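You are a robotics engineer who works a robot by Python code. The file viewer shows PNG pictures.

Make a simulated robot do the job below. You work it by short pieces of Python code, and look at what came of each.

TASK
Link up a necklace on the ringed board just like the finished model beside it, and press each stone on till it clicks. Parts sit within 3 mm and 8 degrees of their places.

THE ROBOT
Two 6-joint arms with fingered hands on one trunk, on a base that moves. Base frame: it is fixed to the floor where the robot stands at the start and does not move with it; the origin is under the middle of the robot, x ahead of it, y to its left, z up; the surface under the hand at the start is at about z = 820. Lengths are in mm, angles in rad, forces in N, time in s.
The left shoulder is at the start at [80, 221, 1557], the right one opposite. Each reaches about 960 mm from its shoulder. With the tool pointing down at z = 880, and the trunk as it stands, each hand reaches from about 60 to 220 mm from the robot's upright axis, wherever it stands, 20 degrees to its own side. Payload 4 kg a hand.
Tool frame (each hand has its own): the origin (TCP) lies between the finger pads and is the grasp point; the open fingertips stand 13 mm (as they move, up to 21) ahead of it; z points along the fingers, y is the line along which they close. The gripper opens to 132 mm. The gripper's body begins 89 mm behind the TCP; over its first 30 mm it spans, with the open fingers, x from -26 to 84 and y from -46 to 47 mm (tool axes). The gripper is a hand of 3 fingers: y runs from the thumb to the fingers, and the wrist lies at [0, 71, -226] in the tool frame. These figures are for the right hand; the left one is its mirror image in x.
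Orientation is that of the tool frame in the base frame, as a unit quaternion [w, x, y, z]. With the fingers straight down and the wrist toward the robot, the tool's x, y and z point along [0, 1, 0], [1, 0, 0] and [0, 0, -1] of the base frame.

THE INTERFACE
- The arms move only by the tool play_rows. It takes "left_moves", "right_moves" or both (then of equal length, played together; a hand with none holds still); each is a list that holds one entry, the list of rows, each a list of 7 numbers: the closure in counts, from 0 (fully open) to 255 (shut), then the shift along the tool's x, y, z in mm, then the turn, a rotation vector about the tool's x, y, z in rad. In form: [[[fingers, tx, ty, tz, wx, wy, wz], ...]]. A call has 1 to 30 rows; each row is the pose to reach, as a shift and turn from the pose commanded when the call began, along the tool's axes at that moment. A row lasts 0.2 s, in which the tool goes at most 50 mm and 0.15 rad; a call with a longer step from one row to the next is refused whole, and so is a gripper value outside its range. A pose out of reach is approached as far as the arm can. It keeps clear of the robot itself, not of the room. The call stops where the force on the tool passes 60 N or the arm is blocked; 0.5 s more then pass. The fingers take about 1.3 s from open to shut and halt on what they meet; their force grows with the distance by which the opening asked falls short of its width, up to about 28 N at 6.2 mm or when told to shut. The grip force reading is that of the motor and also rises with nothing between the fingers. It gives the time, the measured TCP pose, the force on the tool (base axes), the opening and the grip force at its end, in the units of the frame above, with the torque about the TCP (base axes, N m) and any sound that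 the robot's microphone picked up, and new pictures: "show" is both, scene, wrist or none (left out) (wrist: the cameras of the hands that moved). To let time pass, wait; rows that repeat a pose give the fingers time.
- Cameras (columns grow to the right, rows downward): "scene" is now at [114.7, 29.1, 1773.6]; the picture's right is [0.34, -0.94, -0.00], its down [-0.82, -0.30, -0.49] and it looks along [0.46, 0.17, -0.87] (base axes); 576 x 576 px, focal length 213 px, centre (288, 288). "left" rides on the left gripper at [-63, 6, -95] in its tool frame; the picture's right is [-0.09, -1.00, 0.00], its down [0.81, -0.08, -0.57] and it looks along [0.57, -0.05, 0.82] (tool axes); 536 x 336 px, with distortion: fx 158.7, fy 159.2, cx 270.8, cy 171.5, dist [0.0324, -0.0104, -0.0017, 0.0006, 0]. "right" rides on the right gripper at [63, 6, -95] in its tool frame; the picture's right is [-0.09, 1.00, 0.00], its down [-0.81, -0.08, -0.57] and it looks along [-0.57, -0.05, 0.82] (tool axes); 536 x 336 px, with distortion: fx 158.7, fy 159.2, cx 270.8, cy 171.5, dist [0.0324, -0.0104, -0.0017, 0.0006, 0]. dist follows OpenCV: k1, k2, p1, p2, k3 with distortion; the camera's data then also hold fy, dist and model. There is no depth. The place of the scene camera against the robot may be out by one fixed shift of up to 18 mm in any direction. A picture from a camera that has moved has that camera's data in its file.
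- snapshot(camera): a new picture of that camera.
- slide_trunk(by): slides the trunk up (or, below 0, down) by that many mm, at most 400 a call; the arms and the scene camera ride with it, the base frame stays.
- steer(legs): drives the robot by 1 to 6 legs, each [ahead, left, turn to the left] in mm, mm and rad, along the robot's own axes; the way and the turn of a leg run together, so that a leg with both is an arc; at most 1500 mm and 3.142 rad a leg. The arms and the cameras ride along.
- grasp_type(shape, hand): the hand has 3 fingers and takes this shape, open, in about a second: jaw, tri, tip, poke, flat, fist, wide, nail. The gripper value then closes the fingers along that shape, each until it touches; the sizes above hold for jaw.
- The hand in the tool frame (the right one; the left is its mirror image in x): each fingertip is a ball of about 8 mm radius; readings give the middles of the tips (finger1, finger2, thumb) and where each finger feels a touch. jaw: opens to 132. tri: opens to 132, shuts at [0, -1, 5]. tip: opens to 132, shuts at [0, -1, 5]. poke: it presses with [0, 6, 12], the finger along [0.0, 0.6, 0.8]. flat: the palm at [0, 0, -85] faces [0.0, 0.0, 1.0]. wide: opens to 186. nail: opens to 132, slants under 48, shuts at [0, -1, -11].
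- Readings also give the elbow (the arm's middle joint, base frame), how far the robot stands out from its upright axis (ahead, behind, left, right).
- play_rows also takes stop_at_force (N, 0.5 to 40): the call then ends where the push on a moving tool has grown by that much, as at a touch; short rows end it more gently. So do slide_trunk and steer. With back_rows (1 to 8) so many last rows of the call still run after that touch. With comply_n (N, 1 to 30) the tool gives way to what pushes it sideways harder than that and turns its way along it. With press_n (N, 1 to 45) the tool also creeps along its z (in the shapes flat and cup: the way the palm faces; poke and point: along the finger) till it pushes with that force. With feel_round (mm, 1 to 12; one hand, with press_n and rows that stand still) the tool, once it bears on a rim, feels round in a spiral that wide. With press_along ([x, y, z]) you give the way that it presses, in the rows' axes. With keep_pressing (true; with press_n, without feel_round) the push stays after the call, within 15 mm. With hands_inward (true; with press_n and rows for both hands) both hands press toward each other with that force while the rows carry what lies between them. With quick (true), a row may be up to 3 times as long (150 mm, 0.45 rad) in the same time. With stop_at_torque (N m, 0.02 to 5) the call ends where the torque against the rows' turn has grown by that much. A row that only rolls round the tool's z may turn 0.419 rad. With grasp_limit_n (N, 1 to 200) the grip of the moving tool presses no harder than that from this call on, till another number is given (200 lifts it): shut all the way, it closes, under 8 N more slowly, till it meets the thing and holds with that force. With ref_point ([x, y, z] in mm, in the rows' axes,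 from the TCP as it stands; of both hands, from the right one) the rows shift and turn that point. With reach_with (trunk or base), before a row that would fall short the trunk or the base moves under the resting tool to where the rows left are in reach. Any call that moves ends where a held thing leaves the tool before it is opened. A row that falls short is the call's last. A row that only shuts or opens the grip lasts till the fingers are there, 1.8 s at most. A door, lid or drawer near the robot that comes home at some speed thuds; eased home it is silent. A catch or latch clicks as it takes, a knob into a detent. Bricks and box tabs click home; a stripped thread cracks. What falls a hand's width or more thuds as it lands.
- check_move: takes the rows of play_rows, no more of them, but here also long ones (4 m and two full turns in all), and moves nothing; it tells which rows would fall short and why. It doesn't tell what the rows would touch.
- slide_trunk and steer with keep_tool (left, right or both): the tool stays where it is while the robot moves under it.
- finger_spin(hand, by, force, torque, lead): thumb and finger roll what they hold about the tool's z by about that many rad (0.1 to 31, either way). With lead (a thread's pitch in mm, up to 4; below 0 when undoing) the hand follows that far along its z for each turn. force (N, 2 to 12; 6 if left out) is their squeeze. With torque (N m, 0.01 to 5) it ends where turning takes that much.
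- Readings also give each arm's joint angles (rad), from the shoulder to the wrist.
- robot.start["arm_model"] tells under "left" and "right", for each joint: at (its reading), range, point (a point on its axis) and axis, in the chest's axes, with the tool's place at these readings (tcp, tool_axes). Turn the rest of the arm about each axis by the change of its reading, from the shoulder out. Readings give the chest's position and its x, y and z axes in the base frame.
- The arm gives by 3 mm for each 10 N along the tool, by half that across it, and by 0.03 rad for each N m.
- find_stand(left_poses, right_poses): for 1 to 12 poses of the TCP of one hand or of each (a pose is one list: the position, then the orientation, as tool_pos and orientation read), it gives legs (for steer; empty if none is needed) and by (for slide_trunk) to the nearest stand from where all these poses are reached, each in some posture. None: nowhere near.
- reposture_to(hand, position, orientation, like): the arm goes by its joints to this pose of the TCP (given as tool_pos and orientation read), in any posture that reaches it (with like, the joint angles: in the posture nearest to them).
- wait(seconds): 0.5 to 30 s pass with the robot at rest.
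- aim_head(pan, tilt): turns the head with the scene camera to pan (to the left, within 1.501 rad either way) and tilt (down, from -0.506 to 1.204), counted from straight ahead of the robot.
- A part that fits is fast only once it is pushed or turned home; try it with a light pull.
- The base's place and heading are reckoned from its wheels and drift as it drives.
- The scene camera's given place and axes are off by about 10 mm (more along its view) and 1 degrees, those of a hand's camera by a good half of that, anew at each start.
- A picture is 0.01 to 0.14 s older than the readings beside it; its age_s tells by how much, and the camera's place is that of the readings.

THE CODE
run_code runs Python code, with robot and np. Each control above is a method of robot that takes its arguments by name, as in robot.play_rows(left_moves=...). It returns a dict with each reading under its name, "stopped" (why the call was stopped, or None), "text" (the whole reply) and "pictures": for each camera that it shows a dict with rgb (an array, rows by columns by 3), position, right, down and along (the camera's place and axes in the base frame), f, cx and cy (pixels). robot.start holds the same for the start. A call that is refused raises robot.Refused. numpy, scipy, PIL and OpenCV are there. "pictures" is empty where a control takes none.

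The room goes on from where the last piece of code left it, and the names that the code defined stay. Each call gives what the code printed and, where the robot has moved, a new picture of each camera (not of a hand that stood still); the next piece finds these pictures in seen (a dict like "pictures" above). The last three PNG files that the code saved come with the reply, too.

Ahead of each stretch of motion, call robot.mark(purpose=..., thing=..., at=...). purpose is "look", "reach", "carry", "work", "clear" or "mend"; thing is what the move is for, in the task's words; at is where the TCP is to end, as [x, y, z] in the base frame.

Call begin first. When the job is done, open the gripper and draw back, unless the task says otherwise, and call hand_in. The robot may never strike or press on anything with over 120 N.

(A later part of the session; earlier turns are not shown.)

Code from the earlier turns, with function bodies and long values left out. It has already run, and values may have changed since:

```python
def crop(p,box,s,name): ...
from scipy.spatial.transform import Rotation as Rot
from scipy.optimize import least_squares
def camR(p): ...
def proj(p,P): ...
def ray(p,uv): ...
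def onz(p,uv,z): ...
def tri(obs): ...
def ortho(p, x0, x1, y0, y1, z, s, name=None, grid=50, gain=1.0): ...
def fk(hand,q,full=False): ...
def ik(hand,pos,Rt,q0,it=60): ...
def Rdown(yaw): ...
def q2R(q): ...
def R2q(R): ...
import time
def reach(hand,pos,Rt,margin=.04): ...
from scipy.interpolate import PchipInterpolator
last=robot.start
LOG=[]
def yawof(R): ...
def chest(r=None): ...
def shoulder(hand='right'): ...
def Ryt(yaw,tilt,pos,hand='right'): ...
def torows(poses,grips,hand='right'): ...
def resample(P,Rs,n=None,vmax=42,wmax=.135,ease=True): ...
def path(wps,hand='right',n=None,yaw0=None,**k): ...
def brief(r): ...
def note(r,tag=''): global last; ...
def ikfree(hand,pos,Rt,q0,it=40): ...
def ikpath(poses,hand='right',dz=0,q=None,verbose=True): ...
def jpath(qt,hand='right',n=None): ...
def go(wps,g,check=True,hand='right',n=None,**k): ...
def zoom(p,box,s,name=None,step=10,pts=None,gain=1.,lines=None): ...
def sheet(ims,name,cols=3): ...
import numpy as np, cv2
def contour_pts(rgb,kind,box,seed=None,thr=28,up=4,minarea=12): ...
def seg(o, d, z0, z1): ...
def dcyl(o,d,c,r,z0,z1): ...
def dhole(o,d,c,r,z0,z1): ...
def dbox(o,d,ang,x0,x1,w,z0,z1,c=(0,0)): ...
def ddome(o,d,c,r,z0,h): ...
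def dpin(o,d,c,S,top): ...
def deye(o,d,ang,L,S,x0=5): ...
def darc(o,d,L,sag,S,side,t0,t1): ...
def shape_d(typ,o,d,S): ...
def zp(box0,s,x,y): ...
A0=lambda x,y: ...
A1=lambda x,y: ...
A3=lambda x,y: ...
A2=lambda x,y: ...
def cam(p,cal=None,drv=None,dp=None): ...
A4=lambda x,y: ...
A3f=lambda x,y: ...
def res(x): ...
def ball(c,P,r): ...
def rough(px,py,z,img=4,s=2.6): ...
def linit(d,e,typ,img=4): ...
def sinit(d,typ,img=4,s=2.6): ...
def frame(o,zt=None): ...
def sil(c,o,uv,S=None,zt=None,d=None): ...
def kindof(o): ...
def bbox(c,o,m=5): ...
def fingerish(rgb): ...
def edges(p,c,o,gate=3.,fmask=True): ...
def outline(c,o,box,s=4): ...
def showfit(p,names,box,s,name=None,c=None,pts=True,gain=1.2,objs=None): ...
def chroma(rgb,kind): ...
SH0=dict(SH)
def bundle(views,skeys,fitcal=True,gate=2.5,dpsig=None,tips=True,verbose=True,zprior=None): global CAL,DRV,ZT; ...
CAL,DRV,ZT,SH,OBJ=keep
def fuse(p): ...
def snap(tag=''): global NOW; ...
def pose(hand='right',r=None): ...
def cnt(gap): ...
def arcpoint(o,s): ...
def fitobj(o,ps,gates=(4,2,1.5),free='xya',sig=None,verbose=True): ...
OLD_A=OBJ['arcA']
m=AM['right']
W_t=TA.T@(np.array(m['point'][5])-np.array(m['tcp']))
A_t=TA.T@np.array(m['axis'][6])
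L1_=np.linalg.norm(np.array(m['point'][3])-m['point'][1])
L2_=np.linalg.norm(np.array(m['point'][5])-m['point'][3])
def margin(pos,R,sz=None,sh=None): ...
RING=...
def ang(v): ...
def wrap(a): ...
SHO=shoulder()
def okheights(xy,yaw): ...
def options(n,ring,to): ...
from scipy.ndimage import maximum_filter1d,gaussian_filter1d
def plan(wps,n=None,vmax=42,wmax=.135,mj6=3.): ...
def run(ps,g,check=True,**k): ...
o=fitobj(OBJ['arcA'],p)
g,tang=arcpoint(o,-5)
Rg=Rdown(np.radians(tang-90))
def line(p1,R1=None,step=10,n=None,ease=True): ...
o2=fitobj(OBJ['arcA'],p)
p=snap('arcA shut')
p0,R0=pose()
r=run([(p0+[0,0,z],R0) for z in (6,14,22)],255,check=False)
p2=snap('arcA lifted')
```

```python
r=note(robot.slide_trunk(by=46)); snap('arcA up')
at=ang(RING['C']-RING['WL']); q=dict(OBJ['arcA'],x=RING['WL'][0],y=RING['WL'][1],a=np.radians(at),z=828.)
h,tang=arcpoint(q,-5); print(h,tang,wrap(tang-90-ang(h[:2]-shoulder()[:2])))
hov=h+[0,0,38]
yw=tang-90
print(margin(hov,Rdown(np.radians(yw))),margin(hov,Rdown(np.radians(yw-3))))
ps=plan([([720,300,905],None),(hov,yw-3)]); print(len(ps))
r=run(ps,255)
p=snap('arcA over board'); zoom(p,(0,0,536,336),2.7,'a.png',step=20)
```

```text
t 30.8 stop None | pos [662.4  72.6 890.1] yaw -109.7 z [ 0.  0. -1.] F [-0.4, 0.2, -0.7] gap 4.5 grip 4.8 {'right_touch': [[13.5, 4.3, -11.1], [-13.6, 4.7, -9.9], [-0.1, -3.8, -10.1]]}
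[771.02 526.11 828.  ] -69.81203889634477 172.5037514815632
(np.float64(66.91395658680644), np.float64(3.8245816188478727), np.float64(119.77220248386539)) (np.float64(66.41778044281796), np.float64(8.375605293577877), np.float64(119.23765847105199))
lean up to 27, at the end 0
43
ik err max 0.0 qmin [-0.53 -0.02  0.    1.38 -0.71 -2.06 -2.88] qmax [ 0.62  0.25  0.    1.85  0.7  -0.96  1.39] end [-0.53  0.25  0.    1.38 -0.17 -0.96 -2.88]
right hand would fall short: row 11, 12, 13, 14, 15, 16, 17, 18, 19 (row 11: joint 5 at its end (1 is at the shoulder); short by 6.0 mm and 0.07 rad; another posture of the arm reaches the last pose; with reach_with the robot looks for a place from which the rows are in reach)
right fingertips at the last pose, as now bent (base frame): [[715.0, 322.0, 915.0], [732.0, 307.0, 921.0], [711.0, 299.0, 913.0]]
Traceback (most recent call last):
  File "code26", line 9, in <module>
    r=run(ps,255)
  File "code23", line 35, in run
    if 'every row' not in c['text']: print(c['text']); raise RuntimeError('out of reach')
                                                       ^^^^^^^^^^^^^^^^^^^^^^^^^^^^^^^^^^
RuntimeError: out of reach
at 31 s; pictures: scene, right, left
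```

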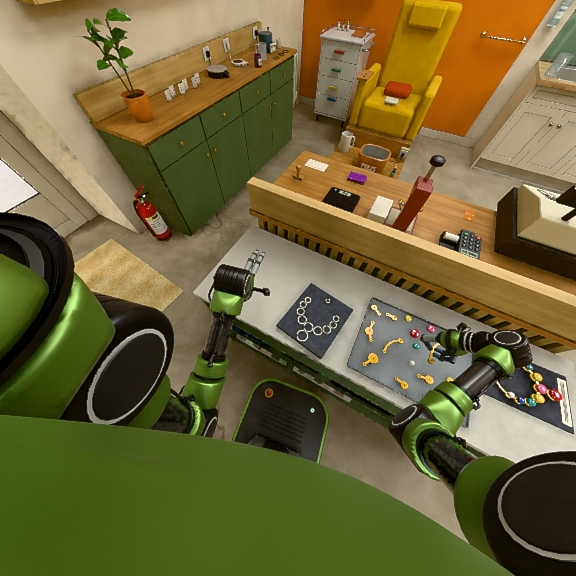

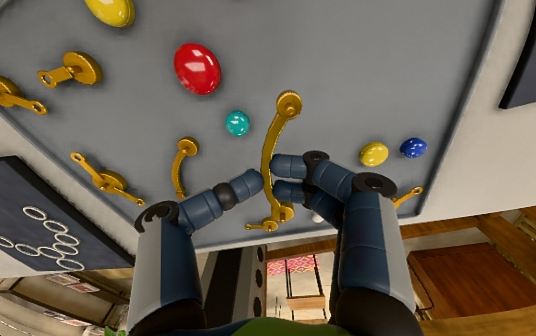

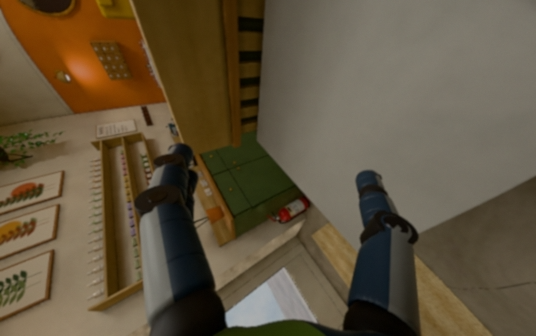

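```python
fa=np.array(m['point'][5])-m['point'][3]; OFF=np.arcsin(m['axis'][4][2])-np.arcsin(fa[2]/np.linalg.norm(fa)); print(np.degrees(OFF))
def margin(pos,R,sz=None,sh=None):
    S_=(shoulder() if sh is None else sh).copy()
    if sz is not None: S_[2]=sz
    W=pos+R@W_t-[3,0,-3]; d=W-S_; D=np.linalg.norm(d)
    if D>L1_+L2_-.1: return -9,-9,L1_+L2_-D
    h=np.array([d[0],d[1],0]); h/=np.linalg.norm(h); el=np.arctan2(d[2],d@h)+np.arccos((D*D+L2_**2-L1_**2)/(2*D*L2_))+OFF
    f=h*np.cos(el)+np.array([0,0,np.sin(el)]); a=R@A_t
    j6=np.degrees(np.arccos(f@a)); n=np.cross(f,a); n/=np.linalg.norm(n); j7=np.degrees(np.arccos(np.clip(n@R[:,0],-1,1)))
    return round(115-j6,1),round(172-j7,1),round(L1_+L2_-D)
print(margin(*pose()),np.degrees(last['right_joint angles']),shoulder())
print(margin(hov,Rdown(np.radians(yw))),margin(h,Rdown(np.radians(yw))))
def options(n,ring,to):
    o=OBJ[n]; at=ang(RING[to]-RING[ring]) if n!='cen' else ang(RING['C']-RING['P']); dl=wrap(at-np.degrees(o['a'])); print(n,'->',ring,'turn %.0f'%dl)
    for side in (-90,90):
        for ph in (-30,-15,0,15,30):
            if n.startswith('arc'):
                s=ph*.6; g,tg=arcpoint(o,s); y0=tg+side; q=dict(o,x=RING[ring][0],y=RING[ring][1],a=np.radians(at)); h=arcpoint(q,s)[0][:2]; g=g[:2]
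            else: g=np.array([o['x'],o['y']]); h=RING[ring]; y0=np.degrees(o['a'])+side+ph+(90 if n=='cen' else 0)
            a,b=okheights(g,y0),okheights(h,y0+dl)
            if a and b and max(a[0],b[0])<=1500: print('    side',side,'ph',ph,'rel %.0f %.0f'%(wrap(y0-ang(g-SHO[:2])),wrap(y0+dl-ang(h-SHO[:2]))),a,b)
for a in [('arcB','WR','C'),('L3','BL','WL'),('L2','BR','WR'),('L1','TL','BL'),('L1','TR','BR'),('L6','TL','BL'),('L6','TR','BR'),('L4','YL','TL'),('L4','YR','TR'),('L5','YL','TL'),('L5','YR','TR'),('cen','P','C'),('pend','R','P')]: options(*a)
```

```text
6.326842062176308
(np.float64(6.3), np.float64(89.4), 162) [  36.5     8.88    0.     90.41   40.39 -108.92   82.1 ] [ 285.91  271.59 1462.77]
(np.float64(60.6), np.float64(2.8), 120) (np.float64(67.2), np.float64(3.9), 96)
arcB -> WR turn -100
    side -90 ph 0 rel 58 -73 (1500, 1560) (1400, 1550)
    side -90 ph 15 rel 64 -66 (1480, 1560) (1420, 1530)
    side -90 ph 30 rel 71 -60 (1460, 1560) (1440, 1520)
    side 90 ph -30 rel -134 94 (1380, 1560) (1380, 1560)
    side 90 ph -15 rel -128 101 (1380, 1560) (1380, 1560)
    side 90 ph 0 rel -122 107 (1380, 1560) (1380, 1560)
    side 90 ph 15 rel -116 114 (1380, 1560) (1380, 1560)
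    side 90 ph 30 rel -109 120 (1380, 1560) (1380, 1560)
L3 -> BL turn 71
    side -90 ph -15 rel -171 -165 (1380, 1560) (1380, 1560)
    side -90 ph 0 rel -156 -150 (1380, 1560) (1380, 1560)
    side -90 ph 15 rel -141 -135 (1380, 1540) (1380, 1560)
    side -90 ph 30 rel -126 -120 (1380, 1530) (1380, 1560)
    side 90 ph 30 rel 54 60 (1400, 1420) (1420, 1490)
L2 -> BR turn -88
    side -90 ph -30 rel -32 -151 (1490, 1490) (1380, 1560)
    side -90 ph 30 rel 28 -91 (1490, 1490) (1380, 1560)
    side 90 ph 15 rel -167 74 (1380, 1560) (1430, 1560)
    side 90 ph 30 rel -152 89 (1380, 1560) (1380, 1560)
L1 -> TL turn 135
    side -90 ph -30 rel 103 -159 (1380, 1550) (1380, 1560)
    side -90 ph -15 rel 118 -144 (1380, 1560) (1380, 1560)
    side -90 ph 0 rel 133 -129 (1380, 1560) (1380, 1560)
    side -90 ph 15 rel 148 -114 (1380, 1560) (1380, 1560)
    side -90 ph 30 rel 163 -99 (1380, 1560) (1380, 1560)
    side 90 ph -15 rel -62 36 (1430, 1500) (1490, 1490)
    side 90 ph 0 rel -47 51 (1460, 1480) (1460, 1510)
L1 -> TR turn 100
    side -90 ph -15 rel 118 -167 (1380, 1560) (1380, 1560)
    side -90 ph 0 rel 133 -152 (1380, 1560) (1380, 1560)
    side -90 ph 15 rel 148 -137 (1380, 1560) (1380, 1560)
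    side -90 ph 30 rel 163 -122 (1380, 1560) (1380, 1560)
L6 -> TL turn -68
    side 90 ph -15 rel 172 36 (1380, 1560) (1490, 1490)
    side 90 ph 0 rel -173 51 (1380, 1560) (1460, 1510)
    side 90 ph 15 rel -158 66 (1380, 1560) (1420, 1530)
    side 90 ph 30 rel -143 81 (1380, 1560) (1380, 1540)
L6 -> TR turn -103
    side 90 ph 30 rel -143 58 (1380, 1560) (1500, 1560)
L4 -> YL turn -61
    side -90 ph 30 rel 67 -71 (1470, 1560) (1430, 1560)
    side 90 ph -30 rel -173 49 (1410, 1560) (1490, 1550)
    side 90 ph -15 rel -158 64 (1380, 1560) (1450, 1560)
    side 90 ph 0 rel -143 79 (1380, 1560) (1390, 1560)
    side 90 ph 15 rel -128 94 (1380, 1560) (1380, 1560)
    side 90 ph 30 rel -113 109 (1380, 1560) (1380, 1560)
L4 -> YR turn -151
    side -90 ph 30 rel 67 -154 (1470, 1560) (1380, 1560)
L5 -> YL turn 87
    side -90 ph -30 rel -124 -131 (1380, 1560) (1380, 1560)
    side -90 ph -15 rel -109 -116 (1380, 1560) (1380, 1560)
    side -90 ph 0 rel -94 -101 (1380, 1560) (1380, 1560)
    side -90 ph 15 rel -79 -86 (1420, 1560) (1380, 1560)
    side -90 ph 30 rel -64 -71 (1480, 1560) (1430, 1560)
    side 90 ph -15 rel 71 64 (1450, 1560) (1450, 1560)
    side 90 ph 0 rel 86 79 (1390, 1560) (1390, 1560)
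    side 90 ph 15 rel 101 94 (1380, 1560) (1380, 1560)
    side 90 ph 30 rel 116 109 (1380, 1560) (1380, 1560)
L5 -> YR turn -3
    side -90 ph -30 rel -124 146 (1380, 1560) (1380, 1560)
    side -90 ph -15 rel -109 161 (1380, 1560) (1380, 1560)
    side -90 ph 15 rel -79 -169 (1420, 1560) (1380, 1560)
    side -90 ph 30 rel -64 -154 (1480, 1560) (1380, 1560)
cen -> P turn 75
    side -90 ph -30 rel -124 -84 (1380, 1560) (1380, 1560)
    side -90 ph -15 rel -109 -69 (1380, 1560) (1450, 1560)
    side -90 ph 0 rel -94 -54 (1380, 1560) (1500, 1560)
    side 90 ph -30 rel 56 96 (1500, 1560) (1380, 1560)
    side 90 ph -15 rel 71 111 (1450, 1560) (1380, 1560)
    side 90 ph 0 rel 86 126 (1380, 1560) (1380, 1560)
    side 90 ph 15 rel 101 141 (1380, 1560) (1380, 1560)
    side 90 ph 30 rel 116 156 (1380, 1560) (1380, 1560)
pend -> R turn -156
    side -90 ph 15 rel 66 -135 (1490, 1560) (1380, 1560)
    side -90 ph 30 rel 81 -120 (1430, 1560) (1380, 1560)
    side 90 ph 30 rel -99 60 (1380, 1560) (1490, 1560)
at 31 s; pictures: none, as the robot has not moved
```

```python
ps=plan([([720,300,905],None),(hov,yw-3)],wmax=.143,mj6=4); print(len(ps))
r=run(ps,255)
p=snap('arcA over board'); zoom(p,(0,0,536,336),2.7,'a.png',step=20)
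```

```text
lean up to 34, at the end 0
41
ik err max 0.0 qmin [-0.53 -0.1   0.    1.38 -0.71 -1.94 -2.88] qmax [ 0.62  0.25  0.    1.91  0.7  -0.96  1.38] end [-0.53  0.25  0.    1.38 -0.17 -0.96 -2.88]
t 35.8 stop None | pos [719.3 296.8 904.1] yaw 45.5 z [ 0.51  0.03 -0.86] F [0.6, 0.2, 0.2] gap 4.2 grip 4.8 {'right_touch': [[12.6, 3.9, -10.0], [-12.8, 4.1, -10.1], [0.5, -4.8, -10.1]]}
t 41.0 stop stopped in row 21 (right hand): the held thing left the tool; the commanded pose is now the measured one | pos [770.6 525.1 866.8] yaw -163.2 z [-0.   -0.01 -1.  ] F [-0.6, 0.3, -0.2] gap 0.0 grip 5.3 {}
  >> ['stopped in row 21 (right hand): the held thing left the tool; the commanded pose is now the measured one']
at 41 s; pictures: scene, right, a.png
```

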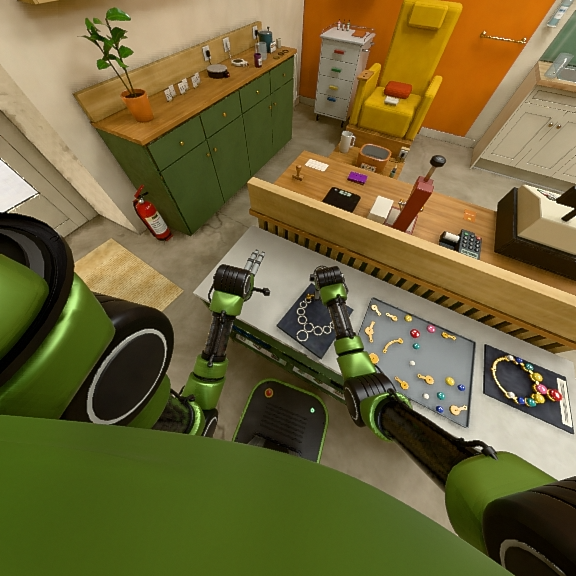

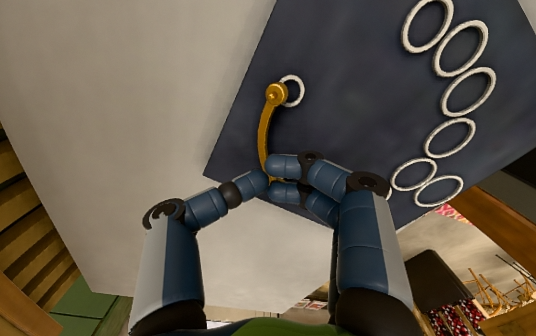

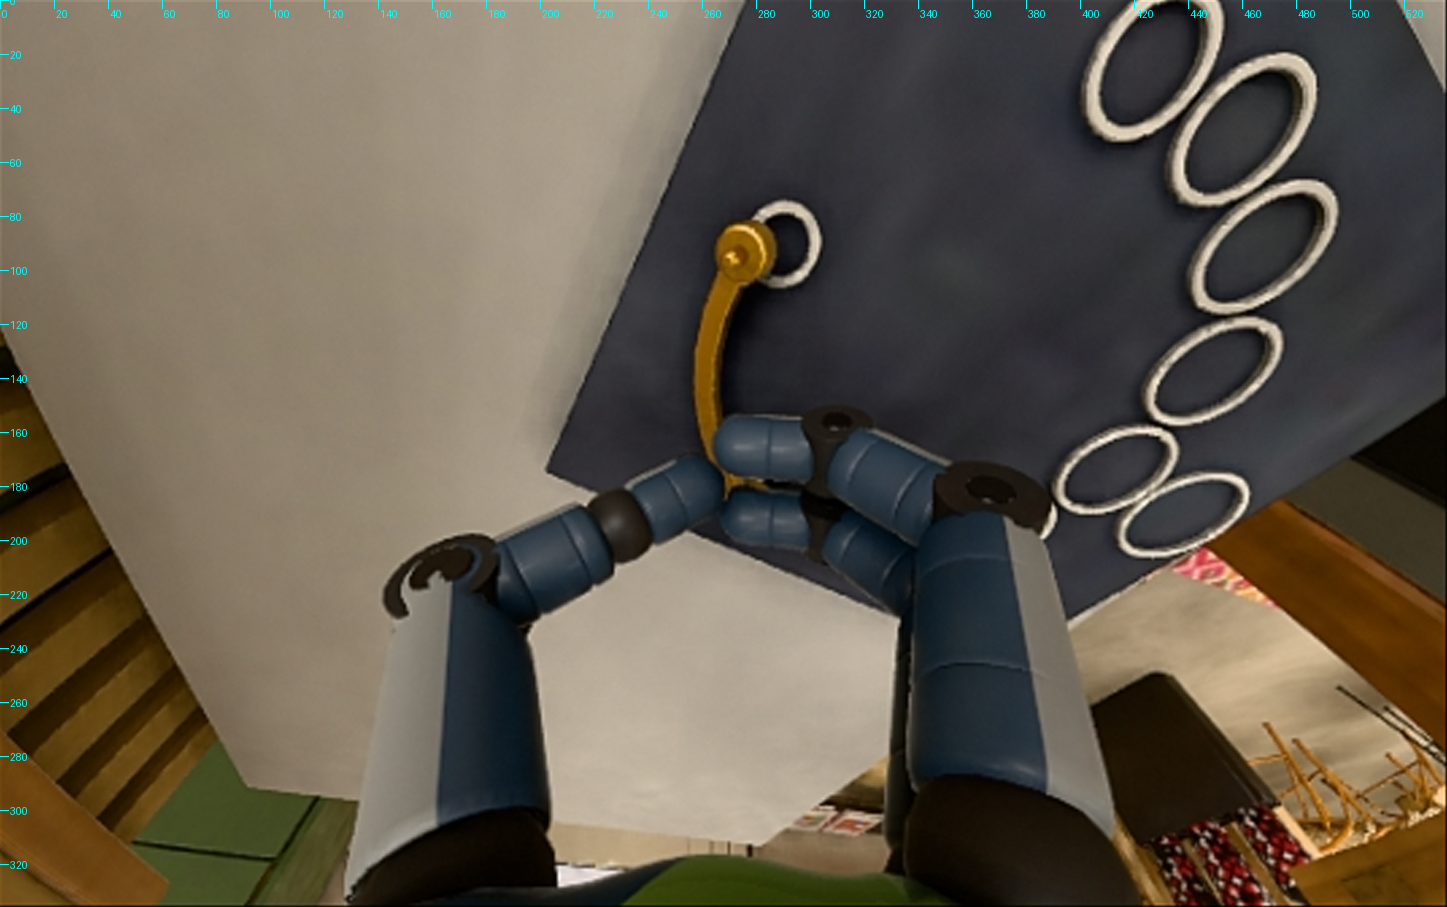

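```python
print(r['text'])
zoom(p,(230,60,340,220),7,'a.png',gain=1.4)
zoom(p,(380,0,510,215),5.5,'b.png',gain=1.3)
```

```text
clock: 41.0
left_tool_pos: [687.1, 756.2, 1025.5]
left_orientation: [0.291, 0.632, 0.617, 0.367]
left_force: [0.1, -0.5, -0.2]
left_moment: [0.0, -0.03, 0.0]
left_finger_gap: 131.7
left_grasp_force: 0.0
left_shape: jaw
left_fingertips: [[-12.1, 73.7, 5.3], [11.5, 74.1, 4.9], [-0.4, -74.2, 3.9]]
left_joint angles: [0.089, -0.321, 0.0, 2.349, -0.094, -1.744, -0.08]
left_elbow: [216.2, 709.4, 1096.7]
right_tool_pos: [770.6, 525.1, 866.8]
right_orientation: [0.003, 0.803, -0.596, 0.0]
right_force: [-0.6, 0.3, -0.2]
right_moment: [0.03, -0.02, 0.02]
right_finger_gap: 0.0
right_grasp_force: 5.3
right_shape: nail
right_fingertips: [[12.7, 5.6, -11.1], [-11.4, 6.4, -11.0], [0.4, -7.0, -11.9]]
right_joint angles: [-0.529, 0.25, 0.0, 1.389, -0.169, -0.962, -2.882]
right_elbow: [402.0, 335.8, 1108.3]
right joints allow a turn about the tool's z of: [5.934, 0.0]
trunk travel left (down, up): [-715.0, 125.0]
robot x, y, heading: [213.3, 493.0, -0.025]
stands out: [623.0, 290.0, 300.0, 318.0]
chest position: [215.8, 497.0, 1462.0]
chest axes: [[0.9998, -0.0211, -0.0016], [0.0211, 0.9998, -0.0006], [0.0016, 0.0006, 1.0]]
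head pan, tilt: [0.349, 1.054]
stopped in row 21 (right hand): the held thing left the tool; the commanded pose is now the measured one
at 41 s; pictures: a.png, b.png
```

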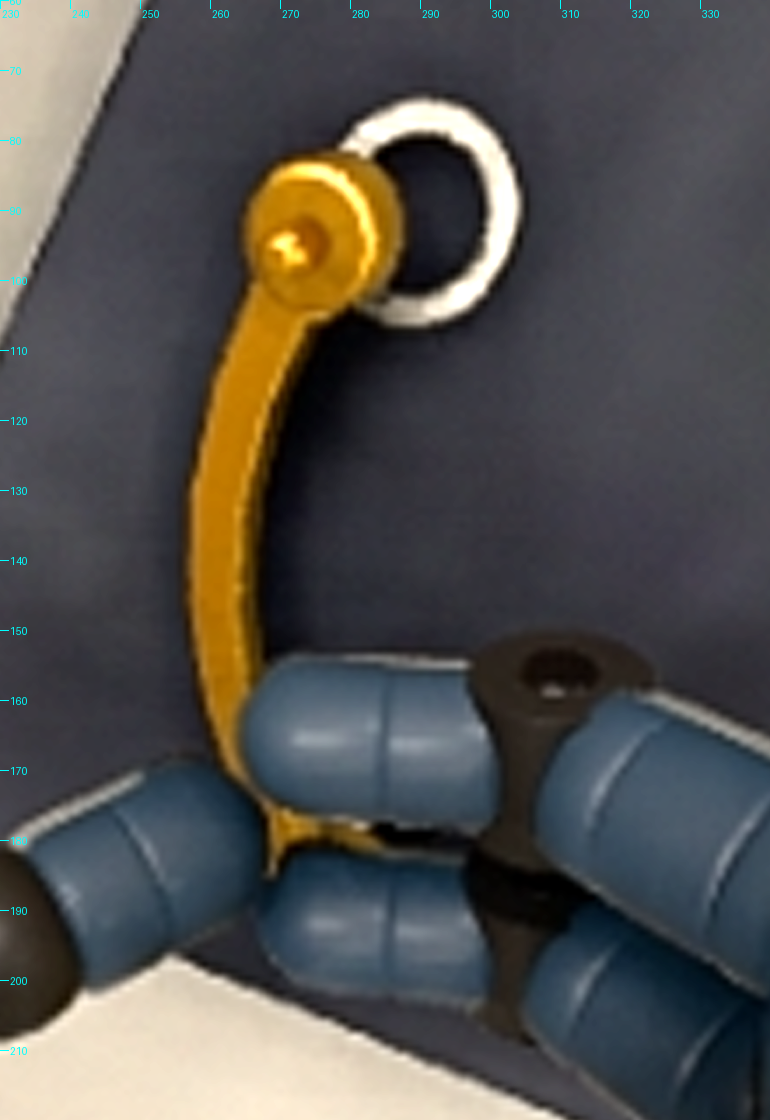

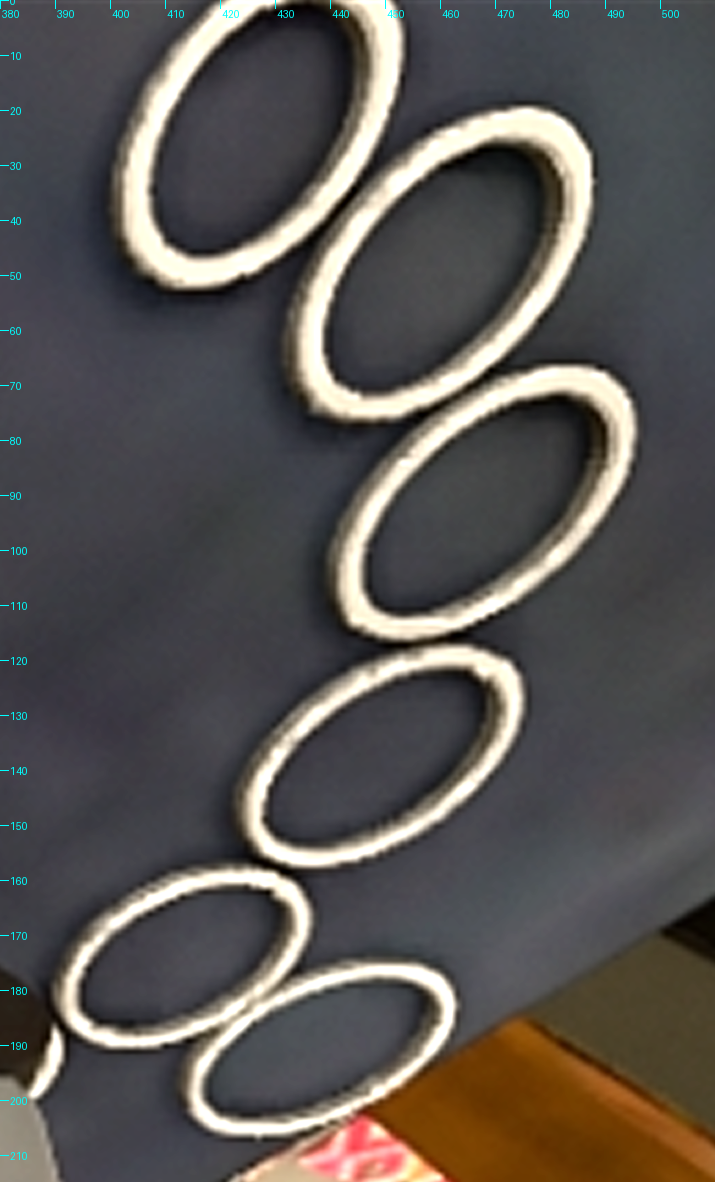

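```python
print([(i,p['tag']) for i,p in enumerate(LOG)])
SH['eb']=.4; SH['es']=.3; SH0.update(SH); SH0.update(wa=8.,ro=6.2,ri=3.,gs=0.)
def sil(c,o,uv,S=None,zt=None,d=None):
    S=S or SH; t,R=frame(o,zt); d=ray(c,uv) if d is None else d
    oo=np.broadcast_to((c['position']-t)@R,d.shape); rng=np.linalg.norm(c['position']-t)
    return shape_d(o['typ'],oo,d@R,S)*c['f']/rng-(S['es'] if o['typ'][0]=='s' else S['eb'])
OBJ['arcA0']=OLD_A
others=[n for n in OBJ if not n.startswith('arcA')]
OBJ['cen']=fitobj(OBJ['cen'],[LOG[6],LOG[7],LOG[10]],gates=(8,4,2))
V=[(p,others+(['arcA0'] if i<5 else ['arcA'] if i<8 else [])) for i,p in enumerate(LOG[:11])]
SK=[k for k in SH if k not in('Rwhite','Dwhite','Hk')]
zt=np.mean([LOG[i]['T'][0][2] for i in (7,8)])+2.7; print(zt)
t0=time.time()
bundle(V,SK,dpsig=(.3,.001),zprior=(zt,.3),tips=False,gate=3)
bundle(V,SK,dpsig=(.3,.001),zprior=(zt,.3),tips=False,gate=2);print(time.time()-t0)
showfit(LOG[7],OBJ,(0,0,400,290),3.6,'a.png',pts=False)
showfit(LOG[5],OBJ,(0,0,360,290),4,'b.png',pts=False)
```

```text
[(0, 'start'), (1, 'model high'), (2, 'model'), (3, 'arcA pre-drive'), (4, 'arcA post-drive'), (5, 'arcA hover'), (6, 'arcA hover2'), (7, 'arcA down'), (8, 'arcA shut'), (9, 'arcA lifted'), (10, 'arcA up'), (11, 'arcA over board')]
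l_pink {'x': 689.64, 'y': 281.52, 'a': np.float64(-86.66)} n 640 med 0.46
825.5574452133981
med res 0.151 CAL [ 6.37  2.36 -4.49] [0.0051, -0.0132, 0.0093] sd [0.23 0.32 0.35] [0.0006, 0.0009, 0.0013] DRV [-4.941, -2.296, -0.008] ZT 825.51+-0.30 tips [-0. -0. -0. -0.]
{'Hd': 8.02, 'Hp': 17.37, 'rp': 2.52, 'za': 8.45, 'ta': 1.86, 'wa': 8.86, 'ro': 6.7, 'ri': 2.68, 'Larc': 85.82, 'sag': 13.32, 'wb': 7.5, 'zb0': 3.36, 'zb1': 7.32, 'cut': 12.87, 'dwhite': 9.62, 'dknob': 7.03, 'dblue': 11.29, 'dteal': 12.64, 'dyellow': 14.33, 'dpink': 16.06, 'dred': 18.07, 'Lblue': 31.44, 'Lteal': 33.29, 'Lyellow': 36.7, 'Lpink': 39.4, 'Lred': 42.83, 'apink': 1.31, 'hs': 8.02, 'gs': -1.66, 'Rblue': 10.15, 'Rteal': 11.93, 'Ryellow': 14.1, 'Rpink': 15.8, 'Rred': 17.66, 'Dblue': 7.21, 'Dteal': 7.75, 'Dyellow': 7.86, 'Dpink': 8.68, 'Dred': 8.84, 'eb': 0.01, 'es': -0.13}
[[-0.09  0.06 -0.24 -0.33 -0.3  -0.59]
 [-0.04 -0.32 -0.23  1.81  0.06  0.56]
 [ 0.2   0.06  0.04 -0.35 -0.04  0.74]
 [-0.06  0.21  0.32  0.   -1.01 -0.17]
 [-0.1   0.17  0.36 -0.22 -1.64 -0.02]
 [ 0.11 -0.45 -0.1  -0.01  0.06 -0.03]
 [ 0.09  0.23 -0.26  0.74  0.26  0.59]
 [ 0.01 -0.05  0.35 -0.35  1.54  0.01]
 [ 0.02  0.36 -0.01 -0.4   1.32  0.02]
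 [-0.14  0.41  0.03 -0.76  0.93 -0.7 ]
 [ 0.09 -0.56 -0.01 -0.67 -0.67 -0.04]]
med res 0.149 CAL [ 6.4   2.38 -4.44] [0.0052, -0.0134, 0.0095] sd [0.3  0.27 0.35] [0.0006, 0.0009, 0.0012] DRV [-4.889, -2.289, -0.008] ZT 825.50+-0.30 tips [-0. -0. -0. -0.]
{'Hd': 8.0, 'Hp': 17.34, 'rp': 2.52, 'za': 8.49, 'ta': 1.86, 'wa': 8.78, 'ro': 6.72, 'ri': 2.66, 'Larc': 85.81, 'sag': 13.32, 'wb': 7.5, 'zb0': 3.33, 'zb1': 7.29, 'cut': 12.91, 'dwhite': 9.63, 'dknob': 7.03, 'dblue': 11.29, 'dteal': 12.64, 'dyellow': 14.34, 'dpink': 16.06, 'dred': 18.07, 'Lblue': 31.44, 'Lteal': 33.29, 'Lyellow': 36.64, 'Lpink': 39.4, 'Lred': 42.82, 'apink': 1.31, 'hs': 8.01, 'gs': -1.63, 'Rblue': 10.15, 'Rteal': 11.93, 'Ryellow': 14.1, 'Rpink': 15.8, 'Rred': 17.66, 'Dblue': 7.15, 'Dteal': 7.7, 'Dyellow': 7.8, 'Dpink': 8.62, 'Dred': 8.8, 'eb': 0.02, 'es': -0.13}
[[-0.09  0.04 -0.25 -0.23 -0.32 -0.6 ]
 [-0.04 -0.31 -0.25  1.79  0.11  0.55]
 [ 0.2   0.06  0.04 -0.37 -0.03  0.75]
 [-0.06  0.21  0.32  0.04 -1.05 -0.14]
 [-0.08  0.2   0.37 -0.11 -1.61 -0.  ]
 [ 0.12 -0.45 -0.06  0.12  0.15 -0.06]
 [ 0.11  0.21 -0.25  0.77  0.15  0.57]
 [ 0.01 -0.06  0.36 -0.41  1.5  -0.06]
 [-0.01  0.34 -0.01 -0.52  1.56  0.12]
 [-0.13  0.38  0.04 -0.82  0.93 -0.7 ]
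 [ 0.1  -0.57 -0.   -0.58 -0.71 -0.01]]
74.95099377632141
at 41 s; pictures: a.png, b.png
```

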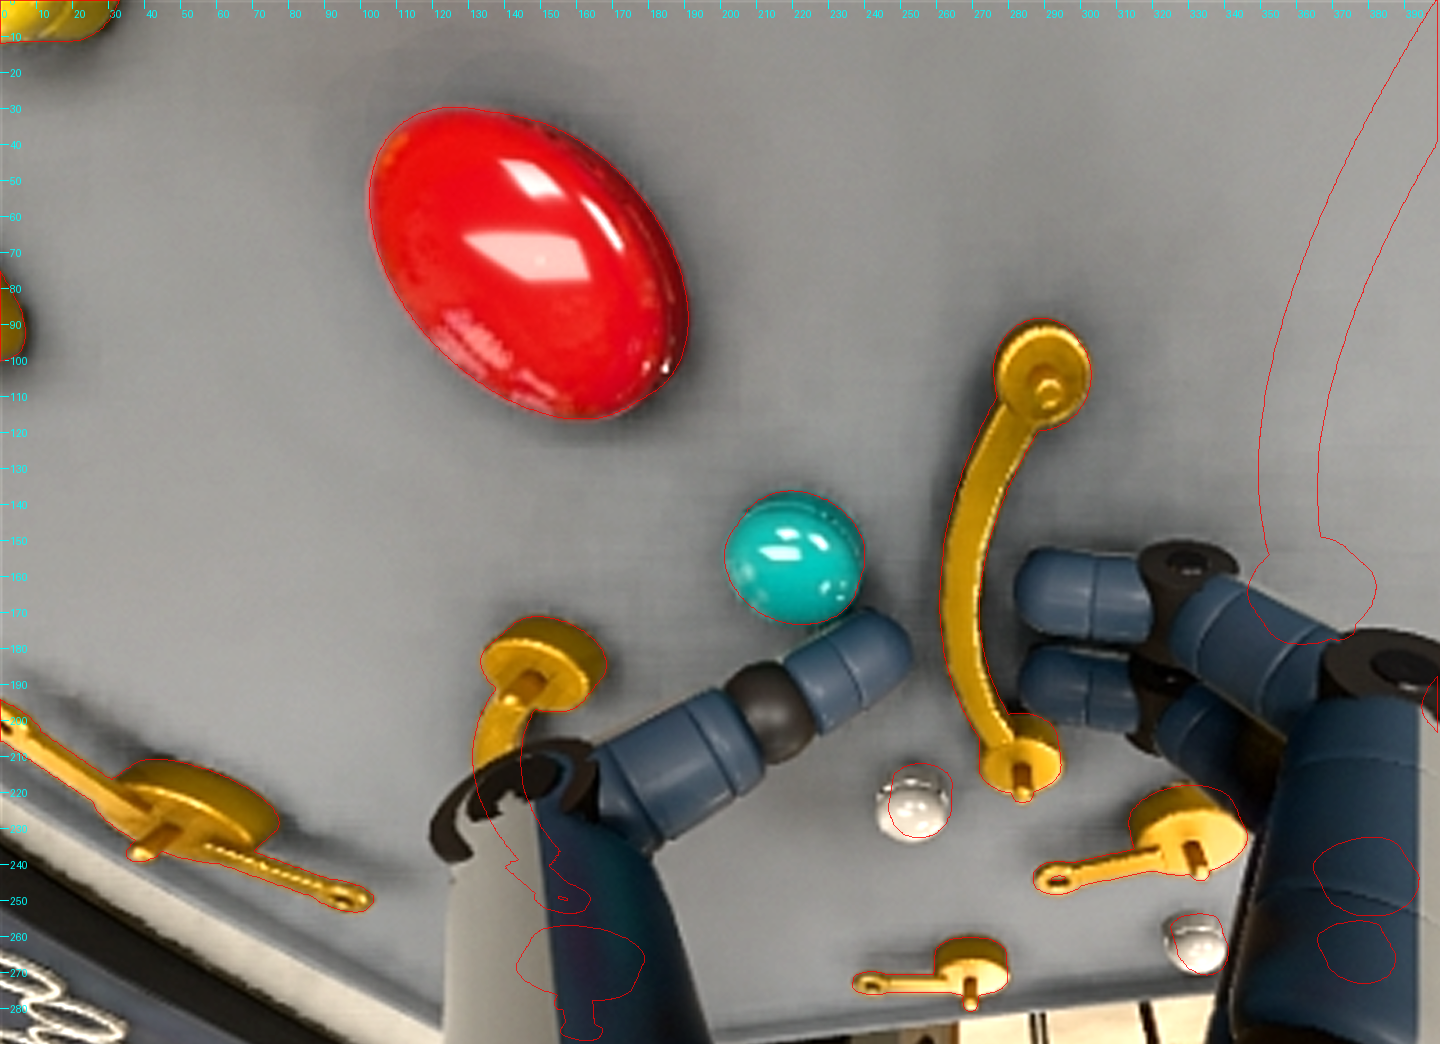

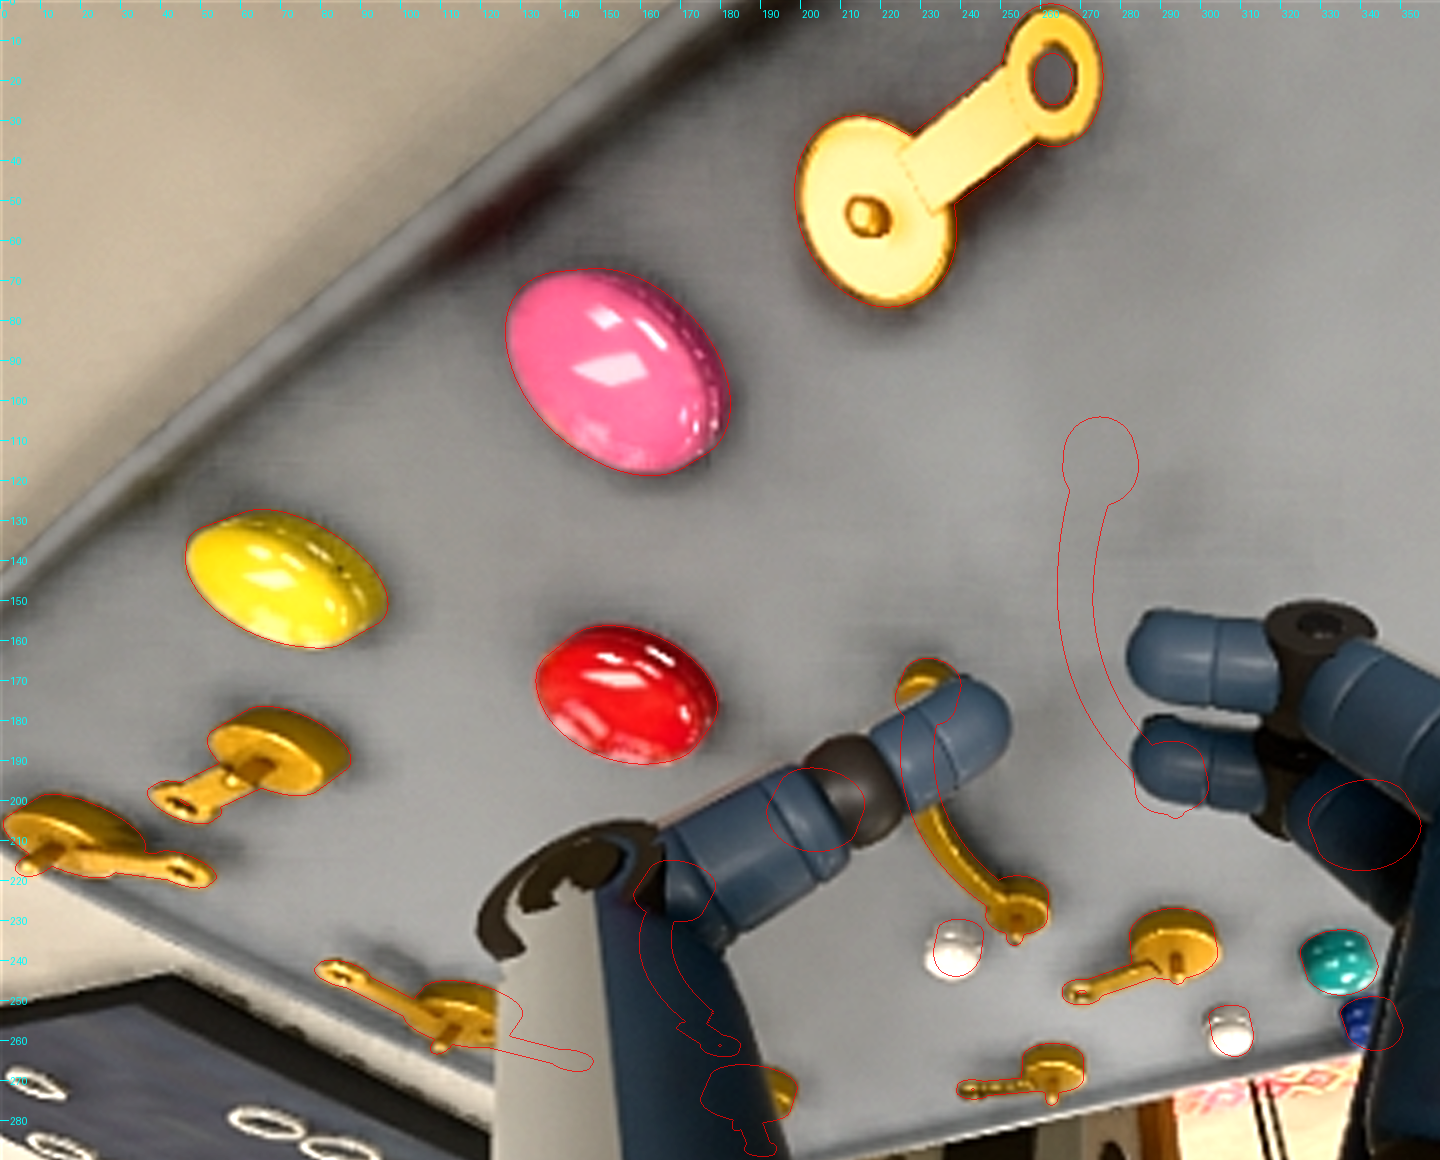

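```python
del OBJ['arcA0']
from scipy.ndimage import map_coordinates
def ringpts(p,c,cen,z,R,w=3.2,n=48):
    """ridge of the bright cord, sampled across the ring"""
    g=p['rgb'].astype(np.float32); sat=g.max(2)-g.min(2); Lm=g.mean(2)
    if 'fm2' not in p:
        gold=cv2.dilate((chroma(p['rgb'],'gold')>75).astype(np.uint8),np.ones((3,3),np.uint8))>0
        col=cv2.dilate(((sat>60)).astype(np.uint8),np.ones((3,3),np.uint8))>0
        p['fm2']=gold|col
    out=[]; rr=np.linspace(-w,w,25)
    for t in np.linspace(0,2*np.pi,n,endpoint=False):
        P=np.stack([cen[0]+(R+rr)*np.cos(t),cen[1]+(R+rr)*np.sin(t),np.full(25,z)],1)
        if ((P-c['position'])@c['along']).min()<15: continue
        uv=proj(c,P)
        if uv.min()<1 or uv[:,0].max()>534 or uv[:,1].max()>334: continue
        if p['fm2'][np.round(uv[4:21,1]).astype(int),np.round(uv[4:21,0]).astype(int)].any(): continue
        v=map_coordinates(Lm,[uv[:,1],uv[:,0]],order=1)
        if v.max()<135 or max(v[0],v[-1])>.55*v.max(): continue
        wv=np.clip(v-.55*v.max(),0,None); out.append((wv@uv)/wv.sum())
    return np.array(out).reshape(-1,2)
RR=dict(C=10.,WL=12.5,WR=12.5,BL=14.2,BR=14.2,TL=15.6,TR=15.6,YL=17.3,YR=17.3,P=19.,R=21.)
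ZR=830.
c=cam(LOG[11])
for k,uv in dict(C=(290,90),WR=(426.5,24),BR=(459,48),TR=(467,91),YR=(449,137.5),P=(413,174),R=(438,191)).items(): print(k,onz(c,uv,ZR),RING[k])
def ringlines(c,names=None):
    t=np.linspace(0,2*np.pi,50)
    return [proj(c,np.stack([RING[k][0]+RR[k]*np.cos(t),RING[k][1]+RR[k]*np.sin(t),np.full(50,ZR)],1)) for k in (names or RING)]
sheet([zoom(LOG[i],b,5,lines=ringlines(cam(LOG[i],dp=LOG[i].get('dp')))) for i,b in [(10,(0,150,110,280)),(7,(0,230,110,336)),(5,(0,230,130,336))]],'a.png')
```

```text
C [763.76 472.55 830.  ] [773. 474.]
WR [690.12 419.34 830.  ] [701. 420.]
BR [659.34 424.88 830.  ] [670. 425.]
TR [630.36 445.5  830.  ] [640. 447.]
YR [611.94 480.36 830.  ] [623. 480.]
P [614.24 522.47 830.  ] [625. 522.]
R [569.47 537.56 830.  ] [583. 536.]
at 41 s; pictures: a.png
```

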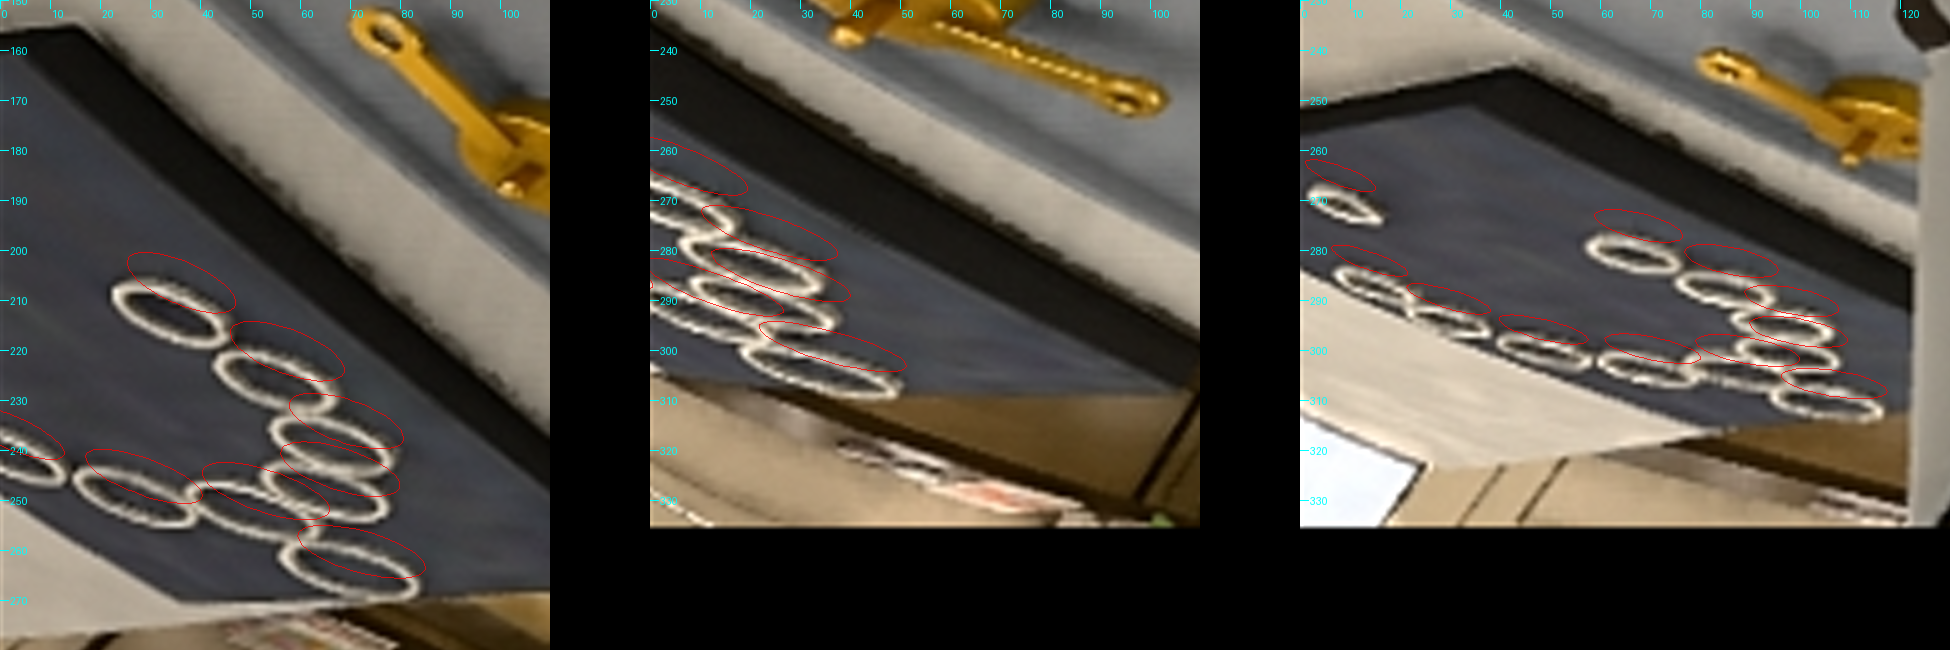

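```python
cams_={i:cam(LOG[i],dp=LOG[i].get('dp')) for i in (5,10,11)}
ob={11:dict(C=(290,90),WR=(426.5,24),BR=(459,48),TR=(467,91),YR=(449,137.5),P=(413,174),R=(438,191)),
 10:dict(WR=(34,212.5),BR=(54.5,226),TR=(66,238.7),YR=(65,248.7),P=(50,251.5),R=(69.5,263),YL=(27,249)),
 5:dict(C=(9,271.3),WR=(66.5,280.7),BR=(84.5,287.7),TR=(96.5,294.5),YR=(97,301),P=(87,304),R=(105,310))}
zs=[]
for k in ob[11]:
    P,e=tri([(cams_[i],ob[i][k]) for i in ob if k in ob[i]]); print(k,P,e); RING[k]=P[:2]; zs.append(P[2])
ZR=float(np.median(zs))
def mirror():
    u=RING['C']-(RING['P']+RING['R'])/2; u/=np.linalg.norm(u)
    for k in 'WBTY':
        v=RING[k+'R']-RING['C']; RING[k+'L']=RING['C']+2*(v@u)*u-v
def fitrings(ps,names,fz=True):
    global ZR
    for it in range(3):
        obs=[]
        for p in ps:
            c=cam(p,dp=p.get('dp'))
            for i,k in enumerate(names):
                uv=ringpts(p,c,RING[k],ZR,RR[k])
                if len(uv)>4: obs.append((i,c,ray(c,uv)))
        x0=np.r_[ZR,np.ravel([np.r_[RING[k],RR[k]] for k in names])]
        def f(x):
            out=[(x-x0)*np.r_[.05 if fz else 50,np.full(len(x)-1,.1)]]
            for i,c,d in obs:
                P=c['position']+d*((x[0]-c['position'][2])/d[:,2])[:,None]; v=P[:,:2]-x[1+3*i:3+3*i]
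                out.append((np.linalg.norm(v,axis=1)-x[3+3*i])*np.abs(d[:,2])*150/np.linalg.norm(P-c['position'],axis=1))
            return np.concatenate(out)
        s=least_squares(f,x0,loss='cauchy',f_scale=.3); ZR=s.x[0]
        for i,k in enumerate(names): RING[k]=s.x[1+3*i:3+3*i].copy(); RR[k]=s.x[3+3*i]
    print('ZR %.2f'%ZR,'med %.2f'%np.median(np.abs(s.fun[len(x0):])),{k:(RING[k].round(1).tolist(),round(float(RR[k]),1),sum(len(o[2]) for o in obs if o[0]==i)) for i,k in enumerate(names)})
fitrings([LOG[11],LOG[10]],list(ob[11])); mirror()
for k in 'WBTY': RR[k+'L']=RR[k+'R']
for a,b in [('C','WR'),('WR','BR'),('BR','TR'),('TR','YR'),('YR','P'),('P','R')]: print(a,b,np.linalg.norm(RING[a]-RING[b]).round(2))
print(RING)
o=dict(typ='arcA',x=RING['WL'][0]+6,y=RING['WL'][1],a=np.radians(-70),z=ZR,tx=0.,ty=0.)
o=fitobj(o,LOG[11],gates=(8,4,2,1.5),free='xyazuv'); fallen=o
t,R=frame(o); print(t,t+R@[SH['Larc'],0,0])
c=cam(LOG[11]); zoom(LOG[11],(200,0,520,230),4.5,'a.png',lines=ringlines(c)+outline(c,o,(240,70,300,200)),gain=1.3)
```

```text
C [765.26 471.64 837.4 ] [array([-0.5, -0.2]), array([0.2, 0.2])]
WR [696.44 421.34 837.1 ] [array([-2.1, -0.6]), array([0.1, 0.4]), array([0.2, 0.3])]
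BR [666.62 426.61 837.34] [array([-0.8, -0.2]), array([-0. ,  0.1]), array([0.1, 0.1])]
TR [638.91 446.1  837.12] [array([-0.6, -0.1]), array([ 0.3, -0.1]), array([-0.2,  0.3])]
YR [622.27 478.96 837.95] [array([-0.3, -0.1]), array([-0.4, -0.2]), array([0.3, 0.2])]
P [625.74 518.16 837.7 ] [array([-1.3, -0.8]), array([-0.2,  0.5]), array([0.1, 0.2])]
R [584.36 532.14 837.22] [array([-2. , -1.3]), array([0. , 0.7]), array([-0.3,  0.4])]
ZR 838.02 med 0.03 {'C': ([765.0, 472.5], 9.0, 28), 'WR': ([695.2, 421.4], 12.0, 52), 'BR': ([664.8, 427.2], 13.4, 61), 'TR': ([637.4, 447.1], 15.1, 63), 'YR': ([620.9, 480.1], 16.8, 60), 'P': ([623.0, 520.0], 18.5, 52), 'R': ([581.3, 533.9], 20.9, 46)}
C WR 86.47
WR BR 30.98
BR TR 33.88
TR YR 36.85
YR P 39.98
P R 44.0
{'C': array([764.99, 472.51]), 'WL': array([740.  , 555.29]), 'BL': array([712.2 , 568.95]), 'TL': array([678.33, 569.54]), 'YL': array([645.31, 553.19]), 'P': array([623.03, 520.  ]), 'YR': array([620.85, 480.08]), 'TR': array([637.38, 447.15]), 'BR': array([664.79, 427.24]), 'WR': array([695.22, 421.42]), 'R': array([581.29, 533.95])}
arcA {'x': 703.0, 'y': 547.45, 'a': np.float64(-57.29), 'z': 711.52, 'tx': np.float64(-18.37), 'ty': np.float64(-5.9)} n 48 med 0.24
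[703.   547.45 711.52] [747.94 479.69 738.92]
at 41 s; pictures: a.png
```

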